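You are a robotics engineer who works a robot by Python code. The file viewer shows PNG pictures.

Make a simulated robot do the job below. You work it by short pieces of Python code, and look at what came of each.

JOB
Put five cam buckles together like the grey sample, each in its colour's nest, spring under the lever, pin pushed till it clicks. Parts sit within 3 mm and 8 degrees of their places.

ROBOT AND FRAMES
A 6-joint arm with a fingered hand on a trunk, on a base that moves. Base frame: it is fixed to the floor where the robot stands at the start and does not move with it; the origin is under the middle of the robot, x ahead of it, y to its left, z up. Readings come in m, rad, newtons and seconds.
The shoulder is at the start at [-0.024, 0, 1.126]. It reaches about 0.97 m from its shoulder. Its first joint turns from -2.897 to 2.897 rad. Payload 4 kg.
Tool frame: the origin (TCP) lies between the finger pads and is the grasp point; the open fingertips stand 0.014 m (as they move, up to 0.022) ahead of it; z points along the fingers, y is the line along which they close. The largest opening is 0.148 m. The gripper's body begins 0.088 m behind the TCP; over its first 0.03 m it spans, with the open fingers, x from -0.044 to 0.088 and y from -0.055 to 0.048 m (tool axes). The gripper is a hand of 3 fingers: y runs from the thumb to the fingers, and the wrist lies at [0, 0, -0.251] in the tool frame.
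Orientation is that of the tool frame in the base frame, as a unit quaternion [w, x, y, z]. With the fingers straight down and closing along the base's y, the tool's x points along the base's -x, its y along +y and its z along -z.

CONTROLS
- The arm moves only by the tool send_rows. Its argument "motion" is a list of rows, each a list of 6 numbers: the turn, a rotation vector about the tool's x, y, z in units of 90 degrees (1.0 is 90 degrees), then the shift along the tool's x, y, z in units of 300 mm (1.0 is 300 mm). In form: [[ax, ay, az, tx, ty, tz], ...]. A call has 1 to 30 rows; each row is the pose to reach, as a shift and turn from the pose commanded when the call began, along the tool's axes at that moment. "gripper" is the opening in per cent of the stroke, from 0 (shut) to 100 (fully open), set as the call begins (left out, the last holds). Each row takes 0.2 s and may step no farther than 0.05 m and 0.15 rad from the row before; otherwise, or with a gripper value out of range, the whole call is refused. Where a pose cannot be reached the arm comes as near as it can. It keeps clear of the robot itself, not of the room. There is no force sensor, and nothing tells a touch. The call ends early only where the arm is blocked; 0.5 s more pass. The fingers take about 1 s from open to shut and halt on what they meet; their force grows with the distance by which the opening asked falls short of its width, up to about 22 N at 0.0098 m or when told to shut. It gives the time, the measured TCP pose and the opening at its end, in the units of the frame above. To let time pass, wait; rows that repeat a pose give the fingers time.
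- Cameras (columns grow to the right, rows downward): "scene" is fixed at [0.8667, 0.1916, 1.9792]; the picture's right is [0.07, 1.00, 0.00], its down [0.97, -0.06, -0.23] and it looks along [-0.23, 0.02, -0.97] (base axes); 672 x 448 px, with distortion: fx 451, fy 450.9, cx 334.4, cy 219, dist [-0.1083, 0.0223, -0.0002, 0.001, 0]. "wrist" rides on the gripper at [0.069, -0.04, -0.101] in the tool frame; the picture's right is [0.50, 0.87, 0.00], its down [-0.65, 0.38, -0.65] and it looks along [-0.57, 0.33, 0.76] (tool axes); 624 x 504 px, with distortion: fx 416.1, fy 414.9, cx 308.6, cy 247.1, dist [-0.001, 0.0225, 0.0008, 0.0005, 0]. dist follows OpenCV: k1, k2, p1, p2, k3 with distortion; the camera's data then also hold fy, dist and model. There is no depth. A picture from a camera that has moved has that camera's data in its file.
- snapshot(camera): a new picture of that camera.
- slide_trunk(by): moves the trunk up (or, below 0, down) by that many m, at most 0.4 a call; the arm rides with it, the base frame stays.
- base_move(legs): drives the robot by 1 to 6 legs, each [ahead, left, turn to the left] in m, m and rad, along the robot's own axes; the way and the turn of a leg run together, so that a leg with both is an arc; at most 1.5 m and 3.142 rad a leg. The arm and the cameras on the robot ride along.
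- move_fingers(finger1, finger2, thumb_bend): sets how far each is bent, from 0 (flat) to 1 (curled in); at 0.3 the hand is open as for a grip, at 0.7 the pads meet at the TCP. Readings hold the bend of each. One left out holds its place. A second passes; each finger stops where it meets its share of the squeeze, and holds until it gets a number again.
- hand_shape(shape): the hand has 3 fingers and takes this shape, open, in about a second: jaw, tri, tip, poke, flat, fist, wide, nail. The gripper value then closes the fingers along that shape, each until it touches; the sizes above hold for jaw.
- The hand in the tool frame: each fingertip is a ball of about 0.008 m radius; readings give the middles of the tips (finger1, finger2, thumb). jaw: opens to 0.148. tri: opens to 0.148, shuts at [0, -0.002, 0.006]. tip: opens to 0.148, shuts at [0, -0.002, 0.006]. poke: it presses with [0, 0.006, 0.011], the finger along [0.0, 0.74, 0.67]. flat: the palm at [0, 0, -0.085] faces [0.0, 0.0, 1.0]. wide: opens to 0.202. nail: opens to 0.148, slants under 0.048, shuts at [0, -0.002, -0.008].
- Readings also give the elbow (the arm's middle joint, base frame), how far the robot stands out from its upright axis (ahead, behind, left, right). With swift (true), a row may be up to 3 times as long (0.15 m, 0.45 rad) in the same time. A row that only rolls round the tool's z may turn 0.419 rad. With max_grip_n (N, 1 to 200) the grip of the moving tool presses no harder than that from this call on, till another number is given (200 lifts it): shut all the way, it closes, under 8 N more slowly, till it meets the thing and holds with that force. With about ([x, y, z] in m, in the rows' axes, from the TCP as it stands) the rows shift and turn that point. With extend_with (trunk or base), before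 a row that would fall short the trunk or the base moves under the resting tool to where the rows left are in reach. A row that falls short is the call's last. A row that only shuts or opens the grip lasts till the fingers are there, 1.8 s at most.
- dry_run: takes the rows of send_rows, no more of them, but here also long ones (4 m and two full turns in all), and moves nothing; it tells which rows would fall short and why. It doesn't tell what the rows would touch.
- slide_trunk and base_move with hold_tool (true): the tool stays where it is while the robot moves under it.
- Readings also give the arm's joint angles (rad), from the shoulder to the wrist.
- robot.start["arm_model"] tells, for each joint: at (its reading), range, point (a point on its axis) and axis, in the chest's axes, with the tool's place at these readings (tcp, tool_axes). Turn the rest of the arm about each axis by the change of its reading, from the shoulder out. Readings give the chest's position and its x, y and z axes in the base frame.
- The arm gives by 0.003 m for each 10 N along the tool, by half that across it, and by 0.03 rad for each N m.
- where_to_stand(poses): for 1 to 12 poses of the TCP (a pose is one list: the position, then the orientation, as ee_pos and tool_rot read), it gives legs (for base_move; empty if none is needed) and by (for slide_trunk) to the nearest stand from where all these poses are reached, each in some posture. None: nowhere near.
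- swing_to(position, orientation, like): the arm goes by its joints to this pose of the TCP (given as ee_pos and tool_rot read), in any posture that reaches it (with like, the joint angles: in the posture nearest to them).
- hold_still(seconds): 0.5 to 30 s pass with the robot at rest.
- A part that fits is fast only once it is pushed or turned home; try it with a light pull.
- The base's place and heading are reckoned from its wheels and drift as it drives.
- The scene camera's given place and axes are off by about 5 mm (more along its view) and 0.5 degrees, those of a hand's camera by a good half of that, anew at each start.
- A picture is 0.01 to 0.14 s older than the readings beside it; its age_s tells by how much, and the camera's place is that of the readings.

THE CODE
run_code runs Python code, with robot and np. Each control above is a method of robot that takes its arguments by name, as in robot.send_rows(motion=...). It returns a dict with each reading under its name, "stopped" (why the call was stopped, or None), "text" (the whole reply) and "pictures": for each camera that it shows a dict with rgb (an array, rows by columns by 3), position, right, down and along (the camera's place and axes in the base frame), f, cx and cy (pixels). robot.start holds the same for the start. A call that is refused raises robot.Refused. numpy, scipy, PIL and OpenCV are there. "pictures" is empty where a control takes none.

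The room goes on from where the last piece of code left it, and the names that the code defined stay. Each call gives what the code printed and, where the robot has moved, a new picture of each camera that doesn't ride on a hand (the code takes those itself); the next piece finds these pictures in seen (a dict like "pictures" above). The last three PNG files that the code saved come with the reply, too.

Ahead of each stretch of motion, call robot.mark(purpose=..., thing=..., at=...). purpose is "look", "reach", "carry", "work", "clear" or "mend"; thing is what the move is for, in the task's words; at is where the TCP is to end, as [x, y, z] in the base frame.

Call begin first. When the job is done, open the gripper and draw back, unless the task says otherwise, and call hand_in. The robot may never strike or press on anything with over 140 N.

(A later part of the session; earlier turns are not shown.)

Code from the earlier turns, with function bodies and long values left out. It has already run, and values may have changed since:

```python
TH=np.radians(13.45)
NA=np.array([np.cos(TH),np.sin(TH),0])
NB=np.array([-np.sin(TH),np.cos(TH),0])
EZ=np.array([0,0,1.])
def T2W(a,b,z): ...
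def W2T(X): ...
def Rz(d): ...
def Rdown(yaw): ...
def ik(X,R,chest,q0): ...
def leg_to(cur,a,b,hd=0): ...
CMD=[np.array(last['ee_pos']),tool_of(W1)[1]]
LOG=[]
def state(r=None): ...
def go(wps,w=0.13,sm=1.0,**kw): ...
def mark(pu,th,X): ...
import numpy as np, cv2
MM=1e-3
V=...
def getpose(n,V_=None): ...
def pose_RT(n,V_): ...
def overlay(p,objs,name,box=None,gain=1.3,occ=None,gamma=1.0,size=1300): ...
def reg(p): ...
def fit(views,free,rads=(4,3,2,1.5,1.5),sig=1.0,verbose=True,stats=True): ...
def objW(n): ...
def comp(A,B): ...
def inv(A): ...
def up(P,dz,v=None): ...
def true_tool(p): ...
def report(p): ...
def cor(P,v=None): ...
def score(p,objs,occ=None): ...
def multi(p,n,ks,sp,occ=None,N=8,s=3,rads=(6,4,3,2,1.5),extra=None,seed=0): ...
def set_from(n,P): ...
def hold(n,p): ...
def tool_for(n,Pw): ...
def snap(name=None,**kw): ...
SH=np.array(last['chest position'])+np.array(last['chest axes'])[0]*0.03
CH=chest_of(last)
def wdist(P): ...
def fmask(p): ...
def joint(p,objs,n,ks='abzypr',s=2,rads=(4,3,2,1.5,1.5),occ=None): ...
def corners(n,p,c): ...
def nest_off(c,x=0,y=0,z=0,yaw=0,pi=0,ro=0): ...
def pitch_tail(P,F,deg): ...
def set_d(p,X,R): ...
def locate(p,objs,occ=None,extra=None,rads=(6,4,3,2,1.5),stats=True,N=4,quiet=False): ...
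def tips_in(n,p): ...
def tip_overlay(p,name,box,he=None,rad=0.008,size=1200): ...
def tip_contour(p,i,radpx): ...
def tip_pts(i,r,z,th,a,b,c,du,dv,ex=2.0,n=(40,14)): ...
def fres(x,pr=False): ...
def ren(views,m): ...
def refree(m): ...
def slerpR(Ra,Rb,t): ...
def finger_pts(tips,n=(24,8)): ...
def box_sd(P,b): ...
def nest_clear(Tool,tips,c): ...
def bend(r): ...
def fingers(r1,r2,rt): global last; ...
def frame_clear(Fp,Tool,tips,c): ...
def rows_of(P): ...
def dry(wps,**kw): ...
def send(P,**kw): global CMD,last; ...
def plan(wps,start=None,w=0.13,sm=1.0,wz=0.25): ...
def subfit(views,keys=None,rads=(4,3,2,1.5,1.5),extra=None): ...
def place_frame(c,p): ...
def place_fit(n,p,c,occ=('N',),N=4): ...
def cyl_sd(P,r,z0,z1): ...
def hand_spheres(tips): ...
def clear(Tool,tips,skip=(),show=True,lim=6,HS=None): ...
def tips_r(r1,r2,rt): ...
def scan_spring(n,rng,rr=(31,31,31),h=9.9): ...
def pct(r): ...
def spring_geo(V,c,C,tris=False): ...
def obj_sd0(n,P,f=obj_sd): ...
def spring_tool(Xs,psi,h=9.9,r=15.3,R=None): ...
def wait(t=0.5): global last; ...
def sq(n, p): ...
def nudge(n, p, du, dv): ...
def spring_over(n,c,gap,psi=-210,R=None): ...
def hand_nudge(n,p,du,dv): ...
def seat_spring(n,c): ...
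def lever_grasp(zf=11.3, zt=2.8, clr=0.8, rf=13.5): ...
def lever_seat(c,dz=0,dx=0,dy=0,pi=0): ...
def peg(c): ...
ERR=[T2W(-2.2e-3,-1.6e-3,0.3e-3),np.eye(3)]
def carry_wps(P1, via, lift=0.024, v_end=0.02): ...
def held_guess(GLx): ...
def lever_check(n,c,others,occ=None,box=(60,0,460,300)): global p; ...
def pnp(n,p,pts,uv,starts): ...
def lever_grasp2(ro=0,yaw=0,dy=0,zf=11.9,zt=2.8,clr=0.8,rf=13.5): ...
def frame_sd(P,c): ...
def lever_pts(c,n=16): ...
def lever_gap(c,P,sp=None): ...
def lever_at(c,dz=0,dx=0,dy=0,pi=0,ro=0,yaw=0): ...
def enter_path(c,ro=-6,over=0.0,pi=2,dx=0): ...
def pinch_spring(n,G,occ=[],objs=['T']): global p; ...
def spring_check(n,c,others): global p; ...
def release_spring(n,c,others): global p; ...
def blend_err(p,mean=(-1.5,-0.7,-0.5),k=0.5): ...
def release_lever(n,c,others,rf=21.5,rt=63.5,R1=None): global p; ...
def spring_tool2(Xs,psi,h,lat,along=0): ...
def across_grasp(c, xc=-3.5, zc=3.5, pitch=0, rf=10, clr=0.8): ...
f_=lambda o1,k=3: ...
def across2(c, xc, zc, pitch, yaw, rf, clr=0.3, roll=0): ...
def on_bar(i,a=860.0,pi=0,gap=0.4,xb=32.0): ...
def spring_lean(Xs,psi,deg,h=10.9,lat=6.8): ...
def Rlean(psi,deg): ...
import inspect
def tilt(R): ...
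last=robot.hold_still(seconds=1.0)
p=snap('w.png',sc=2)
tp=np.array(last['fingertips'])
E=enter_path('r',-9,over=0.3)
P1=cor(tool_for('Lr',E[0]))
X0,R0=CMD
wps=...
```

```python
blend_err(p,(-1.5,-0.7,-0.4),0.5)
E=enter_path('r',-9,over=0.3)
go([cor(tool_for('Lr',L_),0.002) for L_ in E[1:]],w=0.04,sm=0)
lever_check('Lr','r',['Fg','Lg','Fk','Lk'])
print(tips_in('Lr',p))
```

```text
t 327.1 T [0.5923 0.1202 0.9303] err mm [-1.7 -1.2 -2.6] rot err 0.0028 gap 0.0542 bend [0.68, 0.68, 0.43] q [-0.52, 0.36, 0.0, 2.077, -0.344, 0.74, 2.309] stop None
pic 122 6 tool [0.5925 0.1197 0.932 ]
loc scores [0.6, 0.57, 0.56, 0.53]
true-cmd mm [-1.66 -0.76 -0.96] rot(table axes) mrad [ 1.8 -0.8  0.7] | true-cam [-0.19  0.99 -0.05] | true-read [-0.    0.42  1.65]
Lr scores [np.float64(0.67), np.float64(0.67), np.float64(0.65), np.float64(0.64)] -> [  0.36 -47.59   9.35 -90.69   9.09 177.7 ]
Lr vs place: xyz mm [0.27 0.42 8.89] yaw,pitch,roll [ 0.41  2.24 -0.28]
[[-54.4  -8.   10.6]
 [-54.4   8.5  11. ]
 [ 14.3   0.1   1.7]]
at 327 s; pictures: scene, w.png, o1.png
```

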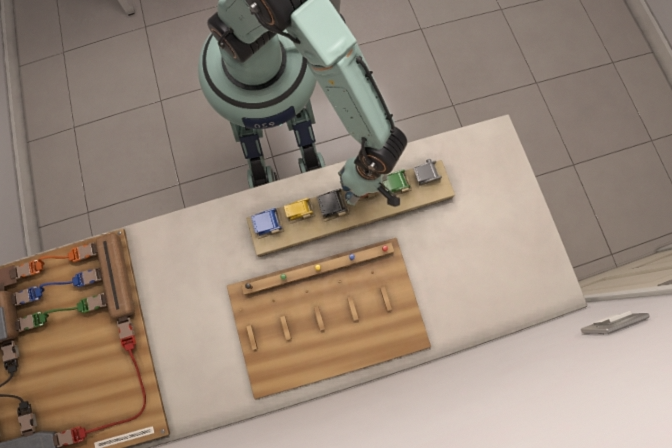

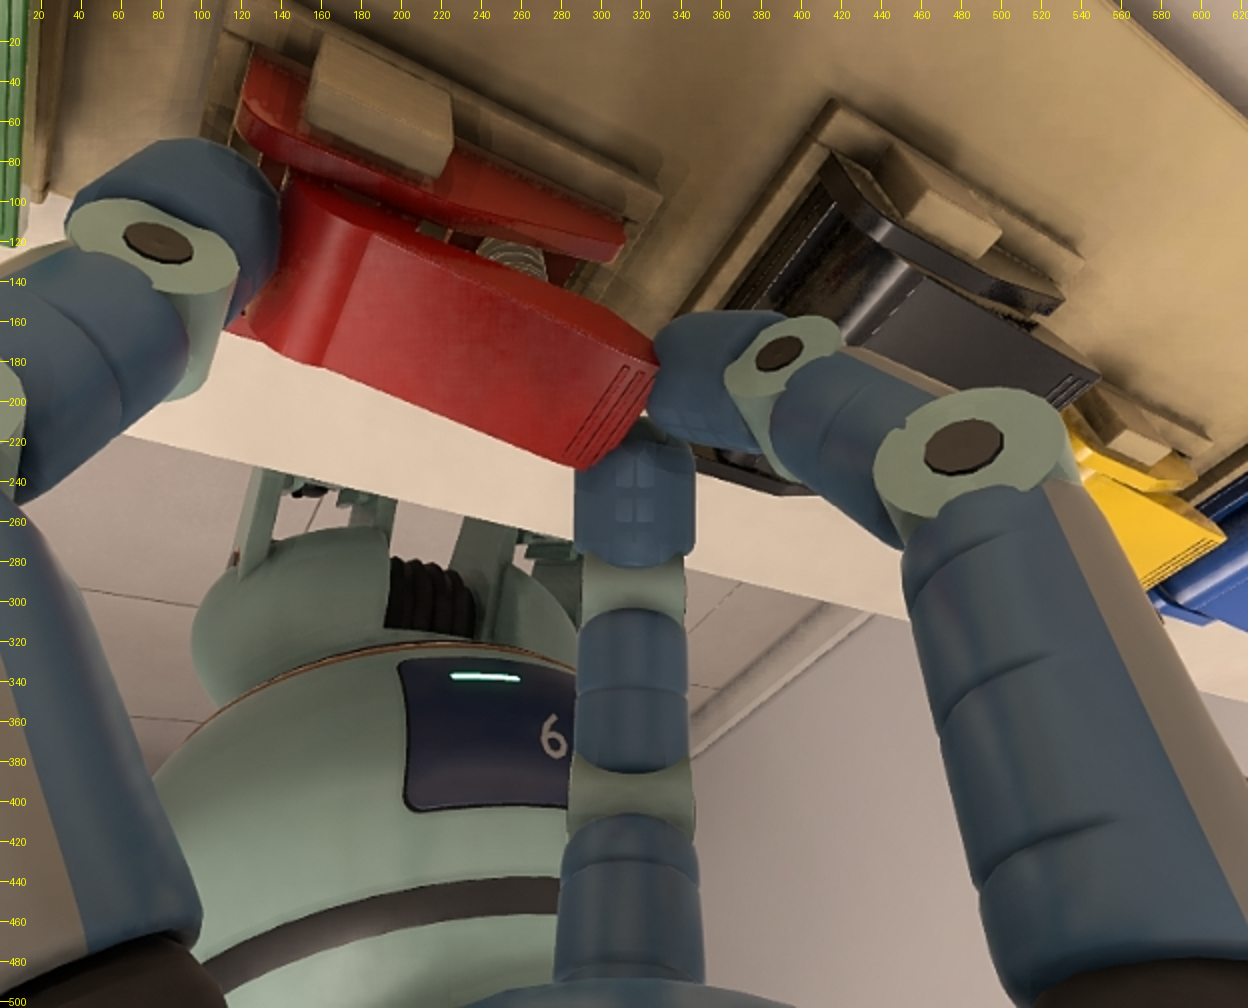

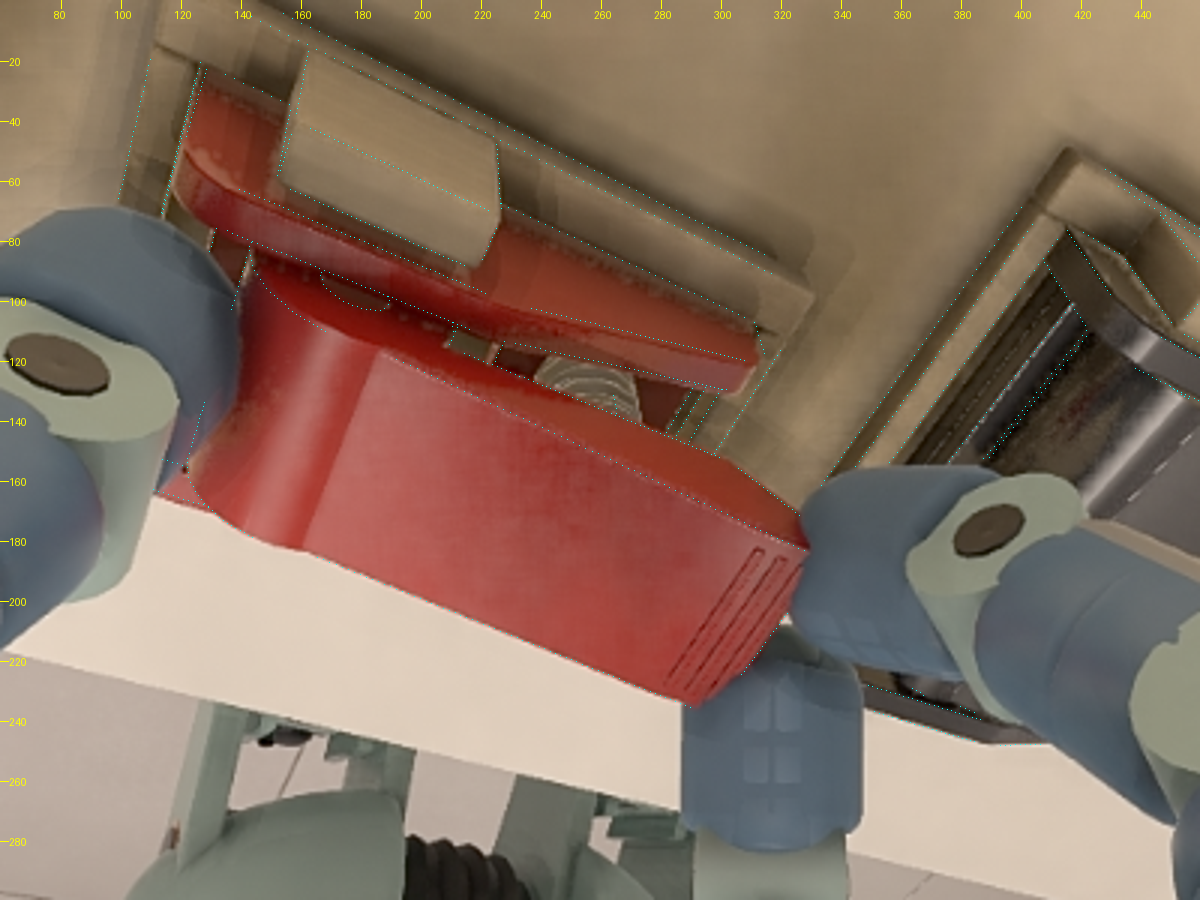

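```python
blend_err(p,(-1.5,-0.7,-0.5),0.5)
go([cor(tool_for('Lr',lever_at('r',0.5,-0.2,0,1)),0.002)],w=0.04,sm=0)
lever_check('Lr','r',['Fg','Lg','Fk','Lk'])
print(tips_in('Lr',p))
Tt=true_tool(p)
for rf,rt in ((13,63),(16,63),(20,63),(20,66)):
    print(rf,rt,end=' ');clear(Tt,tips_r(rf,rf,rt+2),lim=5)
```

```text
t 328.6 T [0.5942 0.1191 0.9216] err mm [ 0.1 -1.5 -1.7] rot err 0.0044 gap 0.0542 bend [0.68, 0.68, 0.43] q [-0.503, 0.374, 0.0, 2.086, -0.321, 0.703, 2.29] stop None
pic 123 6 tool [0.5917 0.1184 0.9235]
loc scores [0.6, 0.57, 0.57, 0.43]
true-cmd mm [-1.86 -0.73 -0.92] rot(table axes) mrad [-4.5 -1.8  0.7] | true-cam [ 0.46  1.41 -1.07] | true-read [-1.98  0.73  0.8 ]
Lr scores [np.float64(0.66), np.float64(0.64), np.float64(0.63), np.float64(0.59)] -> [  0.37 -47.65   9.3  -90.77   8.94 178.05]
Lr vs place: xyz mm [-0.22  0.26  0.1 ] yaw,pitch,roll [0.1  1.46 0.29]
[[-54.6  -7.8  10.4]
 [-54.5   8.7  10.8]
 [ 14.2   0.1   1.7]]
13 63 [(1.5, 'Fr', 'th'), (2.1, 'N', 'th'), (2.8, 'Lg', 'thk'), (2.9, 'Lg', 'th')]
16 63 [(1.5, 'Fr', 'th'), (2.1, 'N', 'th'), (2.8, 'Lg', 'thk'), (2.9, 'Lg', 'th')]
20 63 [(1.5, 'Fr', 'th'), (2.1, 'N', 'th'), (2.8, 'Lg', 'thk'), (2.9, 'Lg', 'th'), (4.3, 'Fk', 'f2')]
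20 66 [(0.7, 'Lg', 'thk'), (0.7, 'Lg', 'th'), (2.0, 'N', 'th'), (3.2, 'Fr', 'th'), (4.3, 'Fk', 'f2')]
at 329 s; pictures: scene, w.png, o1.png
```

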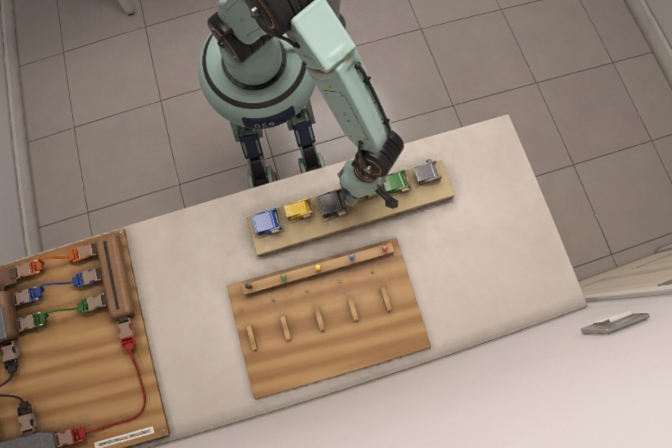

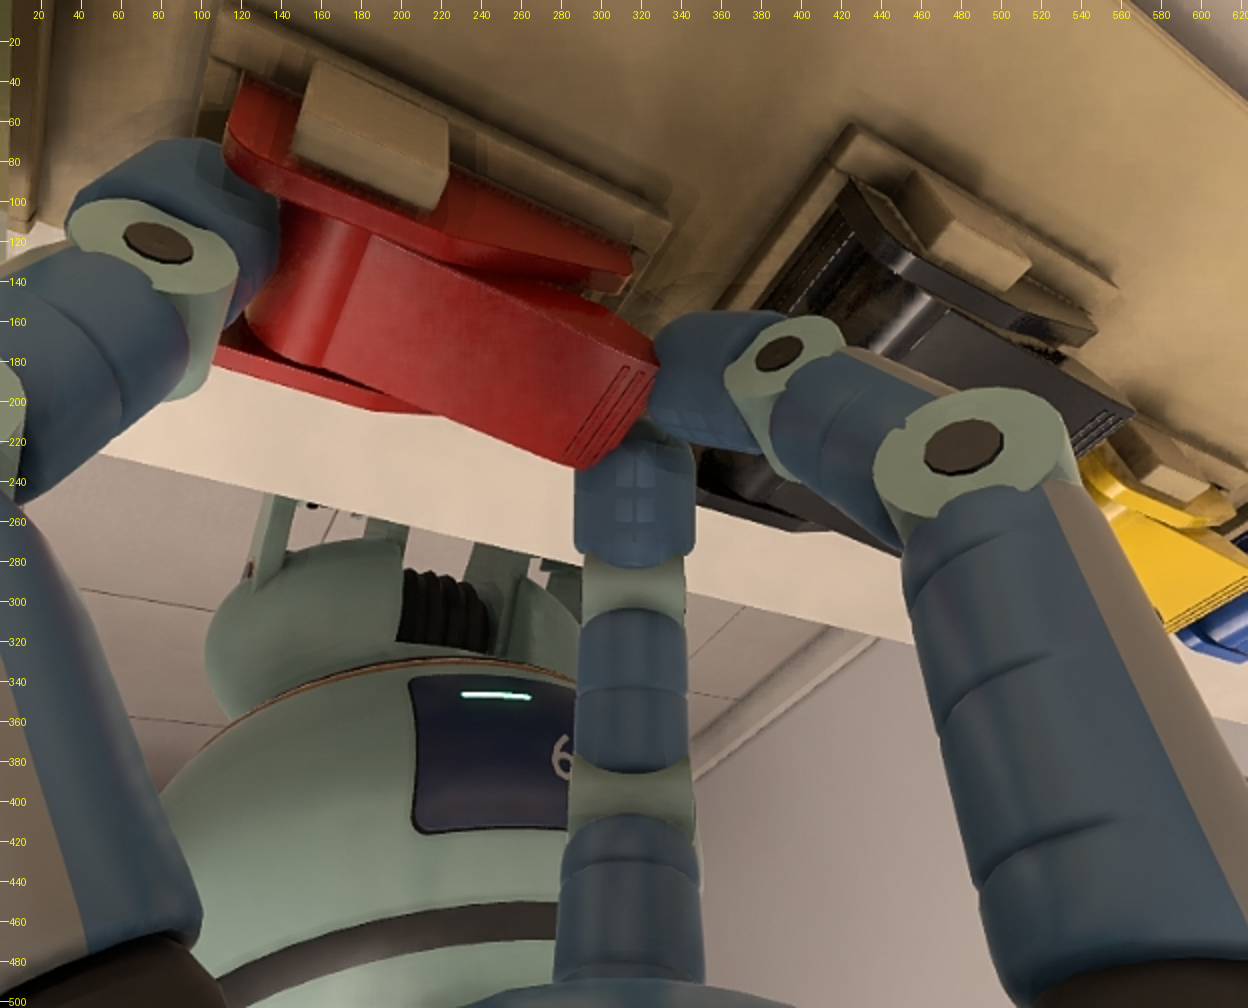

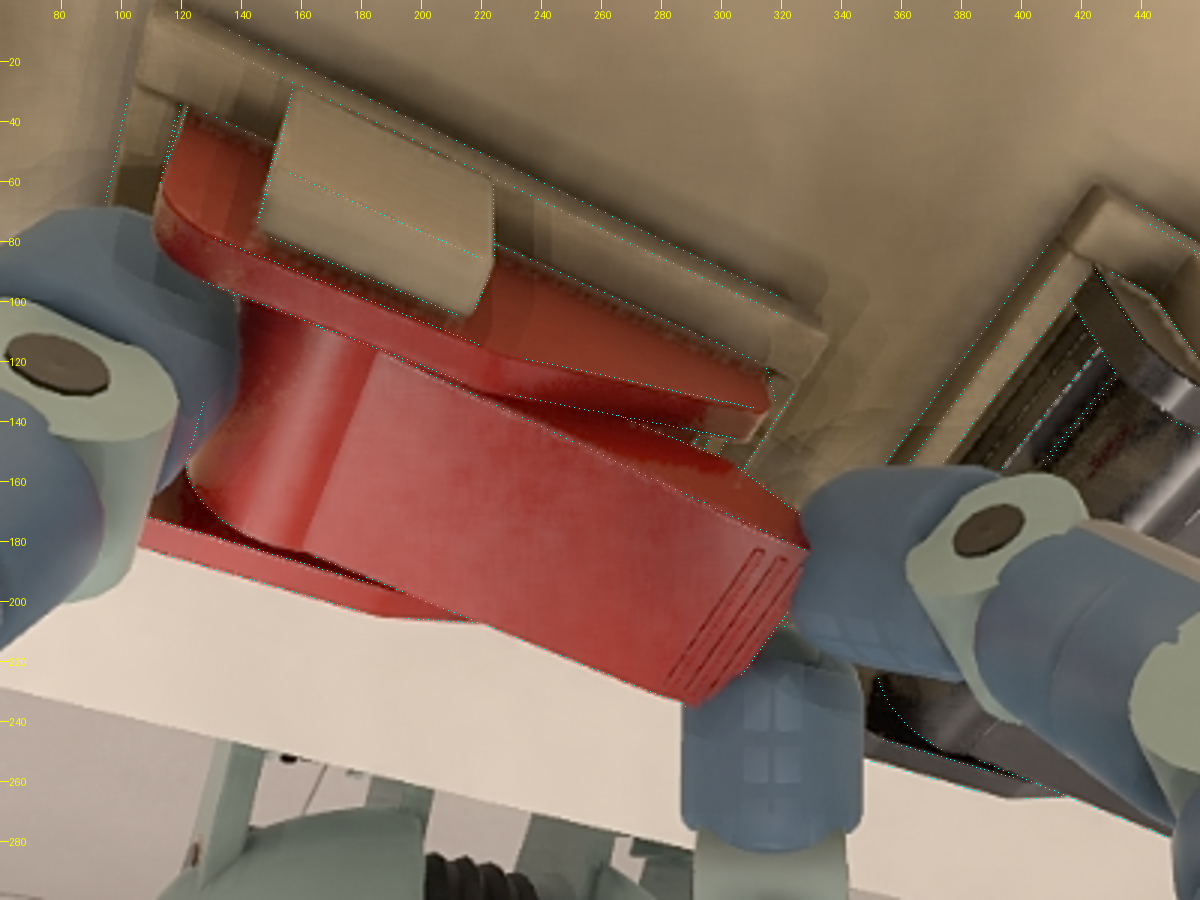

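```python
for dz in (0,4,8,12,16,20): clear(up(Tt,dz*MM),tips_r(20,20,65.5),lim=5)
release_lever('Lr','r',['Fg','Lg','Fk','Lk'],rf=20,rt=62.5)
```

```text
[(1.6, 'Fr', 'th'), (2.1, 'N', 'th'), (2.5, 'Lg', 'thk'), (2.5, 'Lg', 'th'), (4.3, 'Fk', 'f2')]
[(2.4, 'Lg', 'thk'), (3.0, 'Fr', 'th'), (3.4, 'Lg', 'th')]
[(3.5, 'Fr', 'th'), (4.1, 'Lg', 'th')]
[(4.7, 'Fr', 'th'), (4.8, 'Lg', 'th')]
(5.5, 'Lg', 'th')
(6.2, 'Lg', 'th')
t 329.9 T [0.5942 0.1191 0.9216] err mm [ 0.1 -1.5 -1.7] rot err 0.0077 gap 0.0634 bend [0.63, 0.63, 0.41] q [-0.503, 0.374, 0.0, 2.086, -0.321, 0.703, 2.29] stop None
[[17.9, 9.6, 6.8], [-16.8, 10.6, 6.4], [-0.1, -66.4, 6.9]]
t 331.3 T [0.5934 0.1189 0.9541] err mm [-0.6 -1.6 -1.2] rot err 0.0066 gap 0.0614 bend [0.63, 0.63, 0.42] q [-0.508, 0.304, 0.0, 2.072, -0.295, 0.782, 2.257] stop None
pic 124 6 tool [0.5933 0.119  0.9552]
loc scores [0.65, 0.64, 0.63, 0.63]
true-cmd mm [-1.77 -0.91 -0.59] rot(table axes) mrad [ 2.  -5.6 -1.3] | true-cam [-0.97  0.65 -0.51] | true-read [-1.14  0.68  0.63]
Fr scores [np.float64(0.73), np.float64(0.7), np.float64(0.69), np.float64(0.69), np.float64(0.66)] -> [592.22 152.23 891.52  90.33   0.     0.  ]
Lr scores [np.float64(0.68), np.float64(0.68), np.float64(0.68), np.float64(0.67), np.float64(0.67)] -> [591.48 165.1  903.25  90.33  -0.23   0.29]
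Lr vs place: xyz mm [-0.13  0.67 -1.27] yaw,pitch,roll [ 0.01 -0.23  0.29]
Fr vs place: xyz mm [-0.04 -0.38  0.  ] yaw,pitch,roll [-0.01  0.    0.  ]
at 331 s; pictures: scene, w.png, o1.png
```

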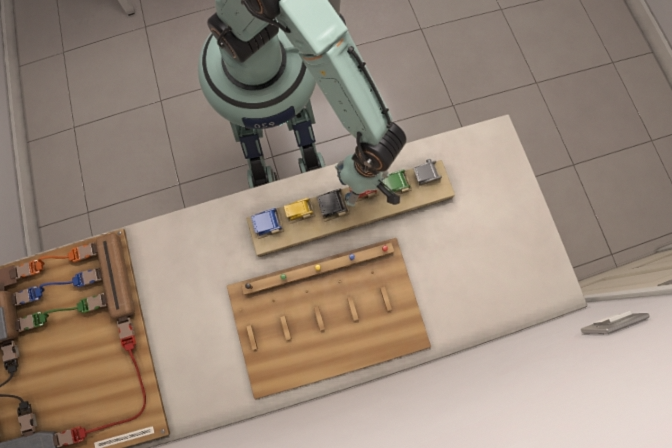

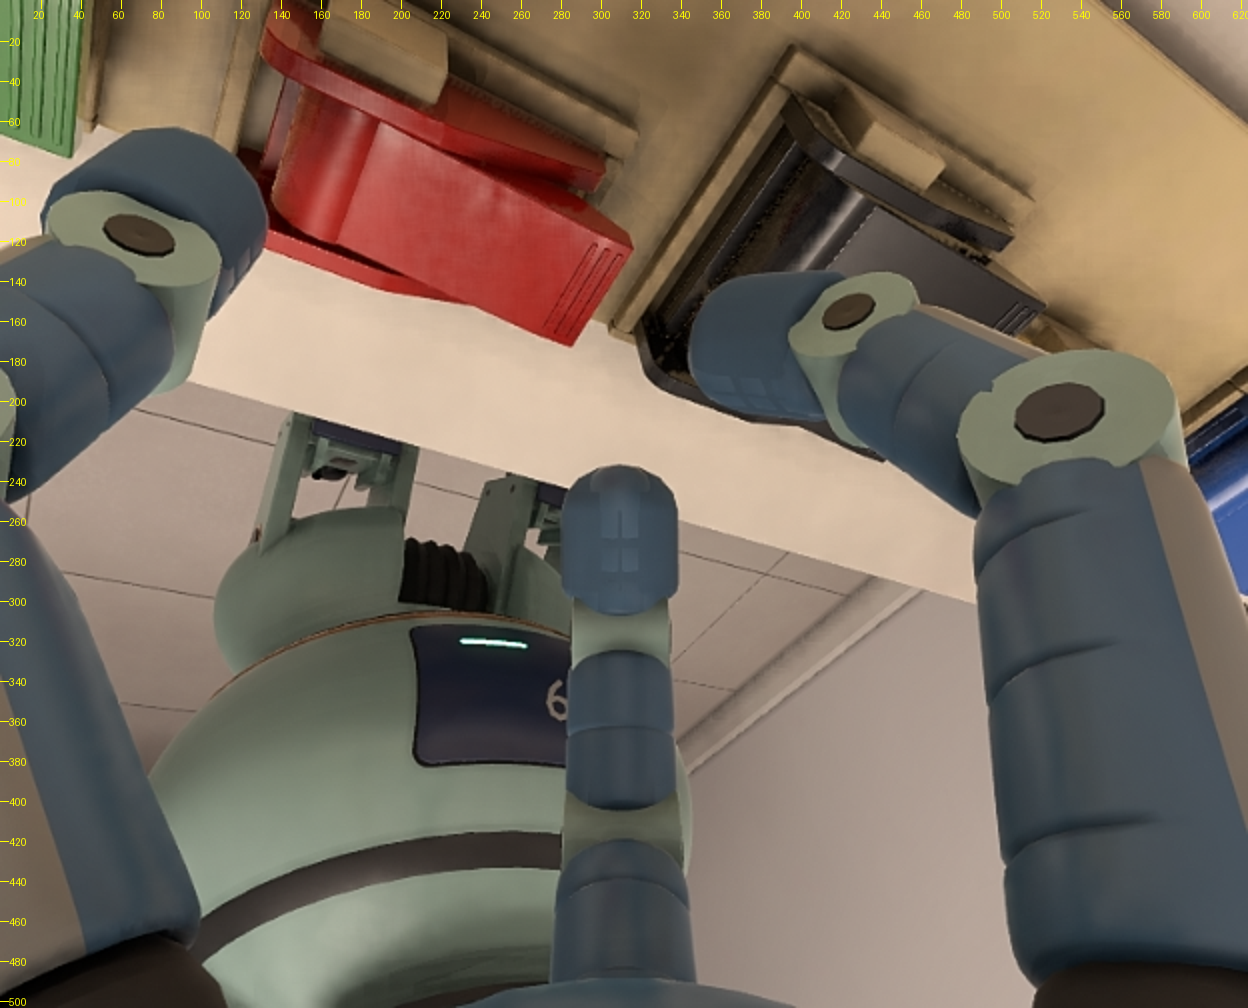

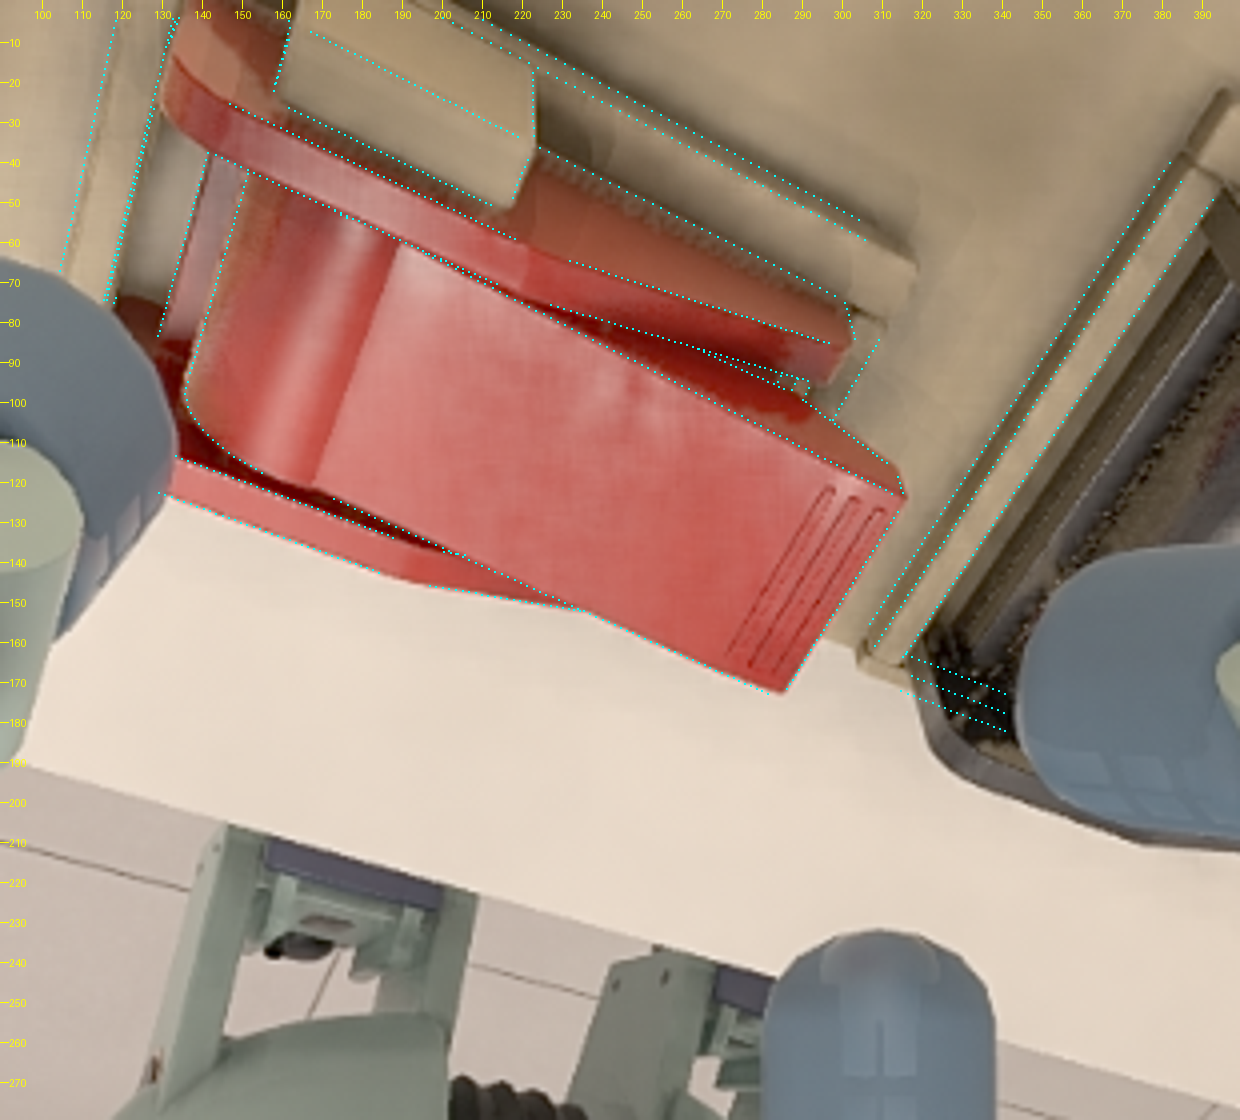

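```python
set_from('Lr',lever_at('r',0,-0.1,0.1,0,0))
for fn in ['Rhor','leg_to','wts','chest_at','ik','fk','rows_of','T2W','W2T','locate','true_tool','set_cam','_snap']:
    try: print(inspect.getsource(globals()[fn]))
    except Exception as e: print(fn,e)
am=robot.start['arm_model'];print(am)
print(CH,SH)
print(last['text'])
```

```text
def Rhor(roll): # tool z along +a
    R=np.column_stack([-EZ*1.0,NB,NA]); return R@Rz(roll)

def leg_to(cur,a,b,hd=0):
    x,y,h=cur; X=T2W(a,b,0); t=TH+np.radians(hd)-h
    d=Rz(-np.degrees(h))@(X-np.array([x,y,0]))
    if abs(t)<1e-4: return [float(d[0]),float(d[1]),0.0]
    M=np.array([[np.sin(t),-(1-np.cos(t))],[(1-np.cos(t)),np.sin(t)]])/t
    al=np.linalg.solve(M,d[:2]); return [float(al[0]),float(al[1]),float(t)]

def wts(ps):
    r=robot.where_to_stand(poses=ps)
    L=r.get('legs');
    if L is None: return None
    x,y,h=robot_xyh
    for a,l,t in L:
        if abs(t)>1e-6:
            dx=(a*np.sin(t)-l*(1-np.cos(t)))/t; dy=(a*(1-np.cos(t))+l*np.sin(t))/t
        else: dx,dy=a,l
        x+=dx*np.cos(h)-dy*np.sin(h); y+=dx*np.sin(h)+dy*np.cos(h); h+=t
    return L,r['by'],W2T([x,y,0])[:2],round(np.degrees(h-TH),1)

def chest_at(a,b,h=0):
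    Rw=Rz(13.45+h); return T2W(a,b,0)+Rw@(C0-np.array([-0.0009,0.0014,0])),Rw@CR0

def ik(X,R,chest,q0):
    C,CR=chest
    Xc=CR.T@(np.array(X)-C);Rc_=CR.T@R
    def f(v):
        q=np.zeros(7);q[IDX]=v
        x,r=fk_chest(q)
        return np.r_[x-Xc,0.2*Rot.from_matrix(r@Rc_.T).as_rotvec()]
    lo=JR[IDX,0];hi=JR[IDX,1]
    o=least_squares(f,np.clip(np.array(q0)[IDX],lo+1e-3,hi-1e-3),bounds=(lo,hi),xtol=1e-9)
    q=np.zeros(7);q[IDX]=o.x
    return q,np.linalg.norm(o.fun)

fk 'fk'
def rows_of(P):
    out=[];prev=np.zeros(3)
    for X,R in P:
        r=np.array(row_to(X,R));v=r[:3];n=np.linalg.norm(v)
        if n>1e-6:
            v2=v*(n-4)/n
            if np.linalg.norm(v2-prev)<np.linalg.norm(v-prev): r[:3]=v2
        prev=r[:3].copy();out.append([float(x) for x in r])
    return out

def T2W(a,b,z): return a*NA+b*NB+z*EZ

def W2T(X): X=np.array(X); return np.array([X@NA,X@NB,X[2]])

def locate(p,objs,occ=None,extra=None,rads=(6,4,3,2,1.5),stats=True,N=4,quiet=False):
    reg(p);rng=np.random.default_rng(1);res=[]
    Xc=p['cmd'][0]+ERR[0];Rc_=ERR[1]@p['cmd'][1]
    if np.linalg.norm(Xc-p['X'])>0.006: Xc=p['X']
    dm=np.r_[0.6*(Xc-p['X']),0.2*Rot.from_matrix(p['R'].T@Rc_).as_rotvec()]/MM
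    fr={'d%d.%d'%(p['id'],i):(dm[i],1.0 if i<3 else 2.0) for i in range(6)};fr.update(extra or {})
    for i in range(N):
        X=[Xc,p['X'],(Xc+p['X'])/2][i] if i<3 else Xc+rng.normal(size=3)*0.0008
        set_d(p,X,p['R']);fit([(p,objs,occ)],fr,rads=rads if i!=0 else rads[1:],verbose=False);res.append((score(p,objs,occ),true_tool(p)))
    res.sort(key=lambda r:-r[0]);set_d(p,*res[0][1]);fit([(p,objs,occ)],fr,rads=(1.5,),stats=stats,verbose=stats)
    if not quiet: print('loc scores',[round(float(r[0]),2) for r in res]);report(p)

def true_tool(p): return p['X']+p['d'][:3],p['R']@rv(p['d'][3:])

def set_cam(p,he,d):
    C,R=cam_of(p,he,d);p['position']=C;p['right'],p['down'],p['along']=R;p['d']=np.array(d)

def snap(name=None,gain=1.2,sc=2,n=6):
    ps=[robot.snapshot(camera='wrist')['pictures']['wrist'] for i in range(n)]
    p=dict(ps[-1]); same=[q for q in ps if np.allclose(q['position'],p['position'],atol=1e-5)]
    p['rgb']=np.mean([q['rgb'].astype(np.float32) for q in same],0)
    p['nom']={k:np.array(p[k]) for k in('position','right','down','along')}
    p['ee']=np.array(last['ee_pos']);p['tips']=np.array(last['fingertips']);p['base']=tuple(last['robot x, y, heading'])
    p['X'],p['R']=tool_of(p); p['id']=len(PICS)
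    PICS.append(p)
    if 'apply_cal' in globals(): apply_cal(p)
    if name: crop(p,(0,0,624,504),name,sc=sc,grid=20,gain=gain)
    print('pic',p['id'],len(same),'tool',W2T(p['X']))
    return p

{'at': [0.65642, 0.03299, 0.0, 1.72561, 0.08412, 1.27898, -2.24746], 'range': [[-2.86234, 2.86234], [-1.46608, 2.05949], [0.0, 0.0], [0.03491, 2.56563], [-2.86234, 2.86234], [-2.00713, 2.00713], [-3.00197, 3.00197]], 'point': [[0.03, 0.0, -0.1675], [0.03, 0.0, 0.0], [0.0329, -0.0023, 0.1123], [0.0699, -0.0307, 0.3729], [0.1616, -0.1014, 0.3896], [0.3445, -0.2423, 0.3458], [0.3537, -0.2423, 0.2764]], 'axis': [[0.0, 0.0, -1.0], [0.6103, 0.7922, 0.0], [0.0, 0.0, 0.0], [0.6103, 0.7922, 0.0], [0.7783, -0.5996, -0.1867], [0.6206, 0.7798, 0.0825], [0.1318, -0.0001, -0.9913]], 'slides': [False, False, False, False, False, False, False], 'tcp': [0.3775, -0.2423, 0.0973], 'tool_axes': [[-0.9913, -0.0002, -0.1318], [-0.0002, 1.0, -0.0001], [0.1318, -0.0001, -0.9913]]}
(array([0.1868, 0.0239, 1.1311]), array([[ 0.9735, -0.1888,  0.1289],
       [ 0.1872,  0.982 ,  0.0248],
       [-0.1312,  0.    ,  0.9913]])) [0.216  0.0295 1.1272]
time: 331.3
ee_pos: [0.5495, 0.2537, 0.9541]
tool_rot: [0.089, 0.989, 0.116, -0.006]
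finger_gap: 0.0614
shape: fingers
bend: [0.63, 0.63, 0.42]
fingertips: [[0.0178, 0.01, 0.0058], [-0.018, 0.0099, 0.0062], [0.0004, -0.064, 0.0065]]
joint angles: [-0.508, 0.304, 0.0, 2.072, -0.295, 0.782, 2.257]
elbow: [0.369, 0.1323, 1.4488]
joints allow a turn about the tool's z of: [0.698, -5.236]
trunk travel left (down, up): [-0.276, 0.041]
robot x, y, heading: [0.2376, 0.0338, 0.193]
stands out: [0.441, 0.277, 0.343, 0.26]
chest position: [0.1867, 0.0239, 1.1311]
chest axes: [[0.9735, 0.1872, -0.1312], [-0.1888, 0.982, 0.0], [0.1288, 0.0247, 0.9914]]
at 331 s; pictures: none, as the robot has not moved
```

```python
def baseT(x,y,h): return (np.array([x,y,0.]),Rz(np.degrees(h)))
def standT(a,b,hd): return (T2W(a,b,0),Rz(np.degrees(TH)+hd))
curT=baseT(*last['robot x, y, heading'])
def Rins(roll=0): return np.column_stack([-NB,-EZ*1.0,NA])@Rz(roll)   # thumb up
def holeW(c,d=0):
    F=objW('F'+c);return F[0]+F[1]@np.array([13,V['w'+c]/2+d,13])*MM
def ins_pose(c,d,roll=0): return (holeW(c,d),Rins(roll))
def pin_top(c): return objW('P'+c)[0]
print([(c,W2T(pin_top(c)).round(4),W2T(holeW(c)).round(4)) for c in 'bykrg'])
print({k:round(v,2) for k,v in V.items() if k[0] in 'np' and '.' not in k})
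def qs_for(st,P,q0):
    Tm=comp(curT,inv(st));P2=comp(Tm,P);q,e=ik(P2[0],P2[1],CH,q0);return q.round(2),round(e,4),wdist(P2)
for stt in [(0.225,-0.30,0),(0.225,-0.38,0)]:
    st=standT(*stt);print(stt)
    for c in 'bykrg':
        o=qs_for(st,(pin_top(c),Rdown(0)),[-.5,1,0,.7,0,1.2,-1])
        o1=qs_for(st,ins_pose(c,V['w'+c]+20),[-1.3,1.2,0,2,-1.6,1.4,0])
        o1b=qs_for(st,ins_pose(c,V['w'+c]+20),[-1.3,1.2,0,2,1.6,1.4,0])
        o2=qs_for(st,ins_pose(c,15),o1[0] if o1[1]<o1b[1] else o1b[0])
        print(c,o,'\n  ',o1,o1b,'\n  ',o2)
```

```text
[('b', array([0.7482, 0.0708, 0.9311]), array([ 0.5774, -0.0872,  0.9045])), ('y', array([ 0.7476, -0.0132,  0.9168]), array([ 0.5762, -0.0028,  0.9045])), ('k', array([ 0.7455, -0.1816,  0.937 ]), array([0.5762, 0.0809, 0.9045])), ('r', array([0.7493, 0.1545, 0.9124]), array([0.5757, 0.1651, 0.9045])), ('g', array([ 0.7467, -0.0976,  0.9248]), array([0.5747, 0.2489, 0.9045]))]
{'nL': 59.49, 'ngap': 1.69, 'ny': 3.06, 'nh': 4.15, 'nt': 3.7, 'ntn': 2.29, 'ntf': 5.73, 'nb0': 4.06, 'nb1': 21.8, 'nbo': 0.1, 'nbh': 20.4, 'nxb': 48.33, 'nxy': 132.54, 'nxk': 216.75, 'nxr': 301.0, 'nxg': 385.27, 'phr': 6.47, 'phh': 10.39, 'pr': 2.94, 'pL': 0}
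(0.225, -0.3, 0)
b (array([-0.61,  0.88,  0.  ,  1.05, -0.08,  1.11, -0.93]), np.float64(0.0), 0.6617) 
   (array([-1.21,  1.18,  0.  ,  2.46, -1.83,  1.86,  0.49]), np.float64(0.0), 0.3119) (array([-0.31,  1.09,  0.  ,  2.57,  2.86,  2.01, -0.16]), np.float64(0.1474), 0.3119) 
   (array([-1.  ,  1.13,  0.  ,  2.42, -2.06,  1.91,  0.36]), np.float64(0.0), 0.3265)
y (array([-0.5 ,  0.76,  0.  ,  1.31, -0.08,  0.95, -1.04]), np.float64(0.0), 0.6169) 
   (array([-1.27,  1.11,  0.  ,  2.26, -1.84,  1.77,  0.22]), np.float64(0.0), 0.3766) (array([-0.45,  1.05,  0.  ,  2.57,  2.86,  2.01, -0.17]), np.float64(0.1561), 0.3766) 
   (array([-1.14,  1.09,  0.  ,  2.23, -1.97,  1.77,  0.16]), np.float64(0.0), 0.3865)
k (array([-0.22,  0.58,  0.  ,  1.59, -0.04,  0.85, -1.33]), np.float64(0.0), 0.5587) 
   (array([-1.38,  1.11,  0.  ,  2.04, -1.76,  1.7 ,  0.01]), np.float64(0.0), 0.4424) (array([-0.61,  1.08,  0.  ,  2.46,  2.86,  2.01, -0.19]), np.float64(0.1843), 0.4424) 
   (array([-1.23,  1.1 ,  0.  ,  2.  , -1.92,  1.69, -0.04]), np.float64(0.0), 0.4539)
r (array([-0.71,  1.14,  0.  ,  0.58, -0.09,  1.32, -0.85]), np.float64(0.0), 0.7117) 
   (array([-1.37,  1.16,  0.  ,  1.75, -1.8 ,  1.65, -0.23]), np.float64(0.0), 0.52) (array([-0.71,  1.18,  0.  ,  2.18,  2.86,  2.01, -0.25]), np.float64(0.2019), 0.52) 
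   (array([-1.29,  1.15,  0.  ,  1.72, -1.88,  1.63, -0.25]), np.float64(0.0), 0.5266)
g (array([-0.37,  0.66,  0.  ,  1.49, -0.06,  0.88, -1.17]), np.float64(0.0), 0.5822) 
   (array([-1.42,  1.26,  0.  ,  1.43, -1.76,  1.62, -0.45]), np.float64(0.0), 0.5943) (array([-0.82,  1.19,  0.  ,  1.99,  2.86,  1.85, -0.24]), np.float64(0.2256), 0.5943) 
   (array([-1.33,  1.26,  0.  ,  1.39, -1.84,  1.57, -0.48]), np.float64(0.0), 0.6016)
(0.225, -0.38, 0)
b (array([-0.7 ,  1.1 ,  0.  ,  0.61, -0.09,  1.33, -0.85]), np.float64(0.0), 0.7097) 
   (array([-1.31,  1.12,  0.  ,  2.28, -1.8 ,  1.77,  0.25]), np.float64(0.0), 0.371) (array([-0.46,  1.06,  0.  ,  2.57,  2.86,  2.01, -0.17]), np.float64(0.1594), 0.371) 
   (array([-1.14,  1.09,  0.  ,  2.24, -1.98,  1.78,  0.17]), np.float64(0.0), 0.3835)
y (array([-0.6 ,  0.89,  0.  ,  1.07, -0.08,  1.07, -0.93]), np.float64(0.0), 0.6579) 
   (array([-1.33,  1.11,  0.  ,  2.04, -1.81,  1.7 ,  0.  ]), np.float64(0.0), 0.4424) (array([-0.58,  1.09,  0.  ,  2.43,  2.86,  2.01, -0.19]), np.float64(0.1786), 0.4424) 
   (array([-1.23,  1.1 ,  0.  ,  2.01, -1.92,  1.69, -0.03]), np.float64(0.0), 0.4509)
k (array([-0.36,  0.63,  0.  ,  1.49, -0.06,  0.9 , -1.18]), np.float64(0.0), 0.5809) 
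   (array([-1.42,  1.16,  0.  ,  1.78, -1.75,  1.67, -0.2 ]), np.float64(0.0), 0.5127) (array([-0.72,  1.16,  0.  ,  2.24,  2.86,  2.01, -0.24]), np.float64(0.2056), 0.5127) 
   (array([-1.29,  1.15,  0.  ,  1.74, -1.88,  1.63, -0.24]), np.float64(0.0), 0.5228)
r (array([-0.79,  1.33,  0.  ,  0.21, -0.09,  1.41, -0.79]), np.float64(0.0257), 0.7652) 
   (array([-1.4 ,  1.25,  0.  ,  1.44, -1.79,  1.61, -0.45]), np.float64(0.0), 0.5926) (array([-0.8 ,  1.18,  0.  ,  1.98,  2.86,  1.82, -0.22]), np.float64(0.2221), 0.5926) 
   (array([-1.33,  1.25,  0.  ,  1.41, -1.85,  1.58, -0.47]), np.float64(0.0), 0.5984)
g (array([-0.49,  0.74,  0.  ,  1.33, -0.08,  0.96, -1.04]), np.float64(0.0), 0.6146) 
   (array([-1.44,  1.42,  0.  ,  1.  , -1.76,  1.58, -0.72]), np.float64(0.0), 0.6688) (array([-0.9 ,  1.2 ,  0.  ,  1.76,  2.86,  1.61, -0.18]), np.float64(0.2415), 0.6688) 
   (array([-1.36,  1.43,  0.  ,  0.95, -1.81,  1.52, -0.75]), np.float64(0.0), 0.6754)
at 331 s; pictures: none, as the robot has not moved
```

```python
def dry_at(st,poses):
    Tm=comp(curT,inv(st));P=[comp(Tm,q) for q in poses]
    r=robot.dry_run(motion=rows_of(P));return r['text'].split('\nfingertips')[0]
def path_pin(c,psi=-60,roll=0):
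    G=(pin_top(c),Rdown(psi));L=V['w'+c]*MM
    A_=up(G,0.035);I0=ins_pose(c,V['w'+c]+22,roll);I1=ins_pose(c,15,roll)
    M1=(T2W(0.64,(W2T(A_[0])[1]+W2T(I0[0])[1])/2,0.985),slerpR(A_[1],I0[1],0.45))
    M2=(I0[0]+EZ*0.04,slerpR(A_[1],I0[1],0.9))
    return [up(G,0.05),G,A_,M1,M2,I0,I1]
for stt in [(0.225,-0.30,0),(0.235,-0.315,0),(0.225,-0.38,0)]:
    st=standT(*stt);print(stt)
    for c in 'bykrg':
        print(c,dry_at(st,path_pin(c))[:400])
```

```text
(0.225, -0.3, 0)
b every row is in reach
y every row is in reach
k every row is in reach
r every row is in reach
g every row is in reach
(0.235, -0.315, 0)
b every row is in reach
y every row is in reach
k every row is in reach
r every row is in reach
g every row is in reach
(0.225, -0.38, 0)
b every row is in reach
y every row is in reach
k every row is in reach
r would fall short: row 1, 2, 3, 4, 5, 6 (row 1: the arm is stretched; short by 0.047 m and 0.227 rad; another posture of the arm reaches the last pose; with extend_with the robot looks for a place from which the rows are in reach)
g every row is in reach
at 331 s; pictures: scene
```

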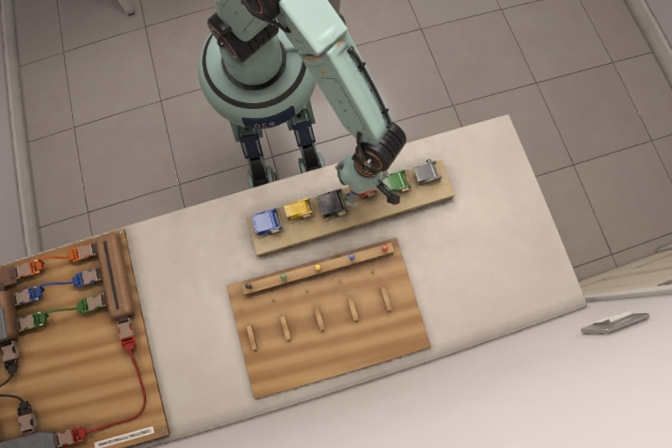

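```python
hd0=np.degrees(last['robot x, y, heading'][2]-TH);print(hd0,W2T([*last['robot x, y, heading'][:2],0]))
for stt in [(0.23,-0.27),(0.23,-0.285),(0.22,-0.30),(0.23,-0.30),(0.23,-0.315),(0.215,-0.31)]:
    st=standT(*stt,hd0);Tm=comp(curT,inv(st))
    print(stt,'red wd',wdist(comp(Tm,(pin_top('r'),Rdown(0)))),wdist(comp(Tm,(pin_top('r')+EZ*0.035,Rdown(0)))),[dry_at(st,path_pin(c))[:160] for c in 'br'])
```

```text
-2.3919145539751114 [ 0.2389 -0.0224  0.    ]
(0.23, -0.27) red wd 0.6884 0.6911 ['every row is in reach', 'every row is in reach']
(0.23, -0.285) red wd 0.6977 0.7004 ['every row is in reach', 'every row is in reach']
(0.22, -0.3) red wd 0.7149 0.7175 ['every row is in reach', 'every row is in reach']
(0.23, -0.3) red wd 0.7072 0.7099 ['every row is in reach', 'every row is in reach']
(0.23, -0.315) red wd 0.7169 0.7196 ['every row is in reach', 'every row is in reach']
(0.215, -0.31) red wd 0.7251 0.7277 ['every row is in reach', 'would fall short: row 1, 4 (row 1: the arm is stretched; short by 0.004 m and 0.017 rad; another posture of the arm reaches the last pose; with extend_with the ']
at 331 s; pictures: scene
```

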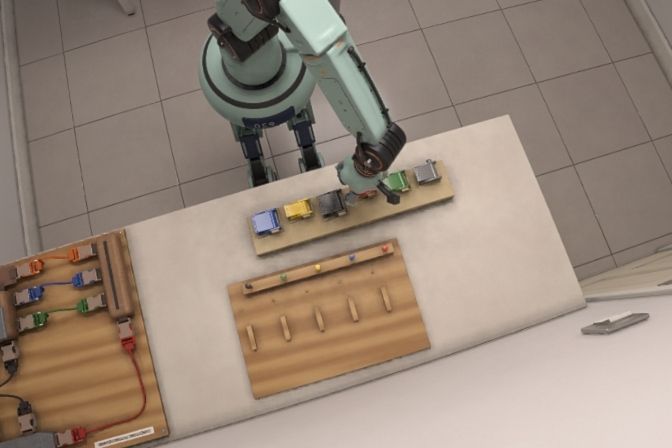

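```python
leg=leg_to(last['robot x, y, heading'],0.230,-0.298,hd0);print(leg)
mark('reach','red pin',pin_top('r'))
pre=dict(last);p_before=p
r=robot.base_move(legs=[leg],hold_tool=True);last=r;LOG.append(r)
print(r['text']);state()
print(W2T([*last['robot x, y, heading'][:2],0]))
p=snap('w.png',sc=2)
```

```text
[0.002565021416847719, -0.2757411901660865, 0.0]
time: 337.4
ee_pos: [0.5483, 0.2587, 0.9525]
tool_rot: [0.091, 0.989, 0.118, -0.006]
finger_gap: 0.0614
shape: fingers
bend: [0.63, 0.63, 0.42]
fingertips: [[0.0178, 0.01, 0.0058], [-0.018, 0.0099, 0.0062], [0.0004, -0.064, 0.0065]]
joint angles: [-0.925, 0.73, 0.0, 1.34, -0.208, 1.162, 2.553]
elbow: [0.4244, 0.0191, 1.3547]
trunk travel left (down, up): [-0.276, 0.041]
robot x, y, heading: [0.2952, -0.2332, 0.188]
stands out: [0.439, 0.277, 0.539, 0.26]
chest position: [0.2423, -0.2433, 1.1298]
chest axes: [[0.9731, 0.1895, -0.1312], [-0.1912, 0.9816, -0.0005], [0.1287, 0.0255, 0.9914]]
t 337.4 T [0.5934 0.1241 0.9525] err mm [-0.6  3.6 -2.8] rot err 0.0057 gap 0.0614 bend [0.63, 0.63, 0.42] q [-0.925, 0.73, 0.0, 1.34, -0.208, 1.162, 2.553] stop None
[ 0.2329 -0.2955  0.    ]
pic 125 6 tool [0.592  0.1235 0.9536]
at 337 s; pictures: scene, w.png
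```

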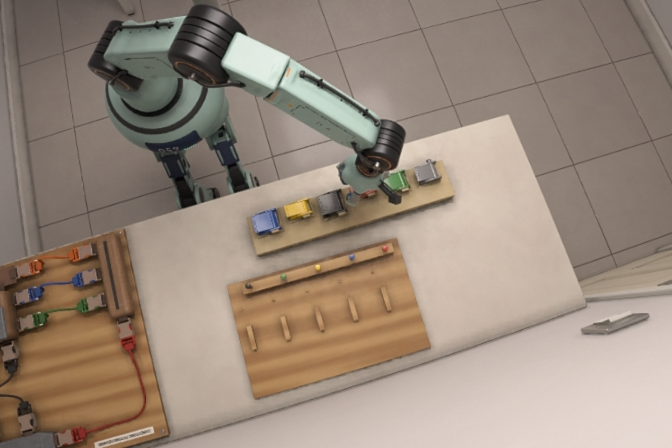

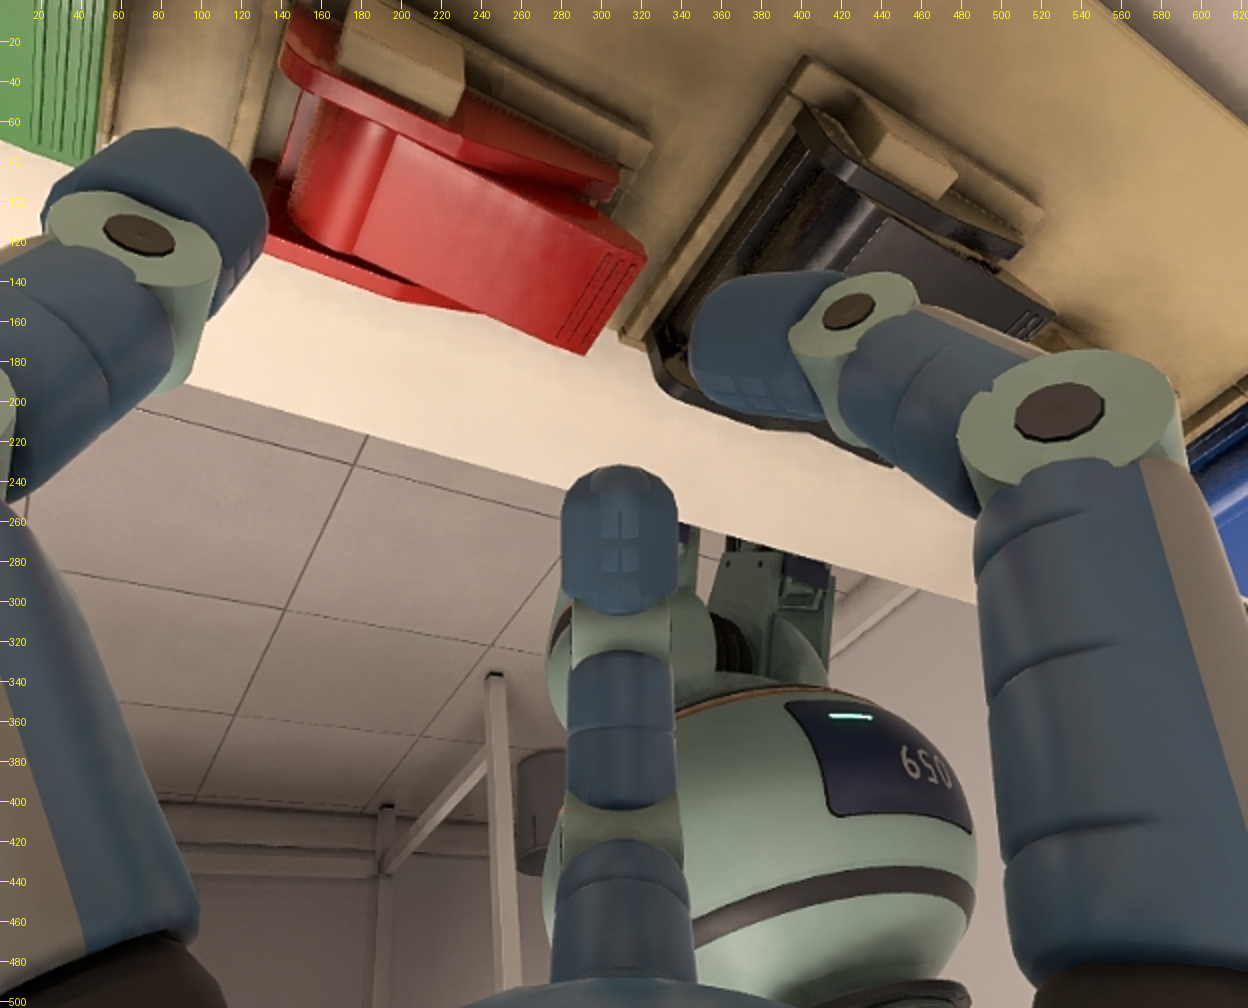

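```python
def locate_w(p,objs,occ=None,extra=None,st=3.0,sr=10.0,N=8,spread=0.002,rads=(8,6,4,3,2,1.5),X0=None,stats=True):
    reg(p);rng=np.random.default_rng(2);res=[]
    fr={'d%d.%d'%(p['id'],i):(0,st if i<3 else sr) for i in range(6)};fr.update(extra or {})
    X0=p['X'] if X0 is None else X0;sv={k:V[k] for k in (extra or {})}
    for i in range(N):
        V.update(sv)
        set_d(p,X0+(rng.normal(size=3)*spread if i else 0),p['R']);fit([(p,objs,occ)],fr,rads=rads if i%2 else rads[2:],verbose=False);res.append((score(p,objs,occ),true_tool(p),{k:V[k] for k in sv}))
    res.sort(key=lambda r:-r[0]);set_d(p,*res[0][1]);V.update(res[0][2]);fit([(p,objs,occ)],fr,rads=(1.5,),stats=stats,verbose=stats)
    print('loc scores',[round(float(r[0]),2) for r in res]);report(p)
objs=['Fr','Lr','N','Fk','Lk','Lg']
locate_w(p_before,objs,N=3,spread=0.0005)
locate_w(p,objs)
overlay(p,objs,'o1.png',box=(0,0,624,300),gamma=0.7,gain=1.1)
```

```text
124:Fr n368 in0.50 r0.36; 124:N n823 in0.69 r0.34; 124:Fk n219 in0.75 r0.41; 124:Lk n128 in0.78 r0.39; 124:Lg n66 in0.35 r0.79;
d124 0=-1.26(0.08) 1=0.32(0.05) 2=-0.66(0.06) 3=-3.20(0.69) 4=0.20(1.53) 5=-2.15(0.45)
loc scores [0.57, 0.56, 0.48]
true-cmd mm [-1.96 -0.95 -0.75] rot(table axes) mrad [ 1.4 -7.3  0. ] | true-cam [-1.15  0.61 -0.66] | true-read [-1.33  0.64  0.47]
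125:Fr n371 in0.49 r0.36; 125:N n841 in0.73 r0.32; 125:Fk n202 in0.72 r0.42; 125:Lk n117 in0.81 r0.44; 125:Lg n65 in0.23 r0.85;
d125 0=0.62(0.08) 1=-0.80(0.05) 2=-0.11(0.06) 3=-1.25(0.67) 4=0.53(1.50) 5=-0.12(0.45)
loc scores [0.58, 0.55, 0.55, 0.51, 0.43, 0.41, 0.33, 0.16]
true-cmd mm [-1.68  2.01 -1.79] rot(table axes) mrad [-1.8 -5.   0.2] | true-cam [ 0.42 -0.92 -0.11] | true-read [-1.04 -1.54  1.03]
at 337 s; pictures: o1.png
```

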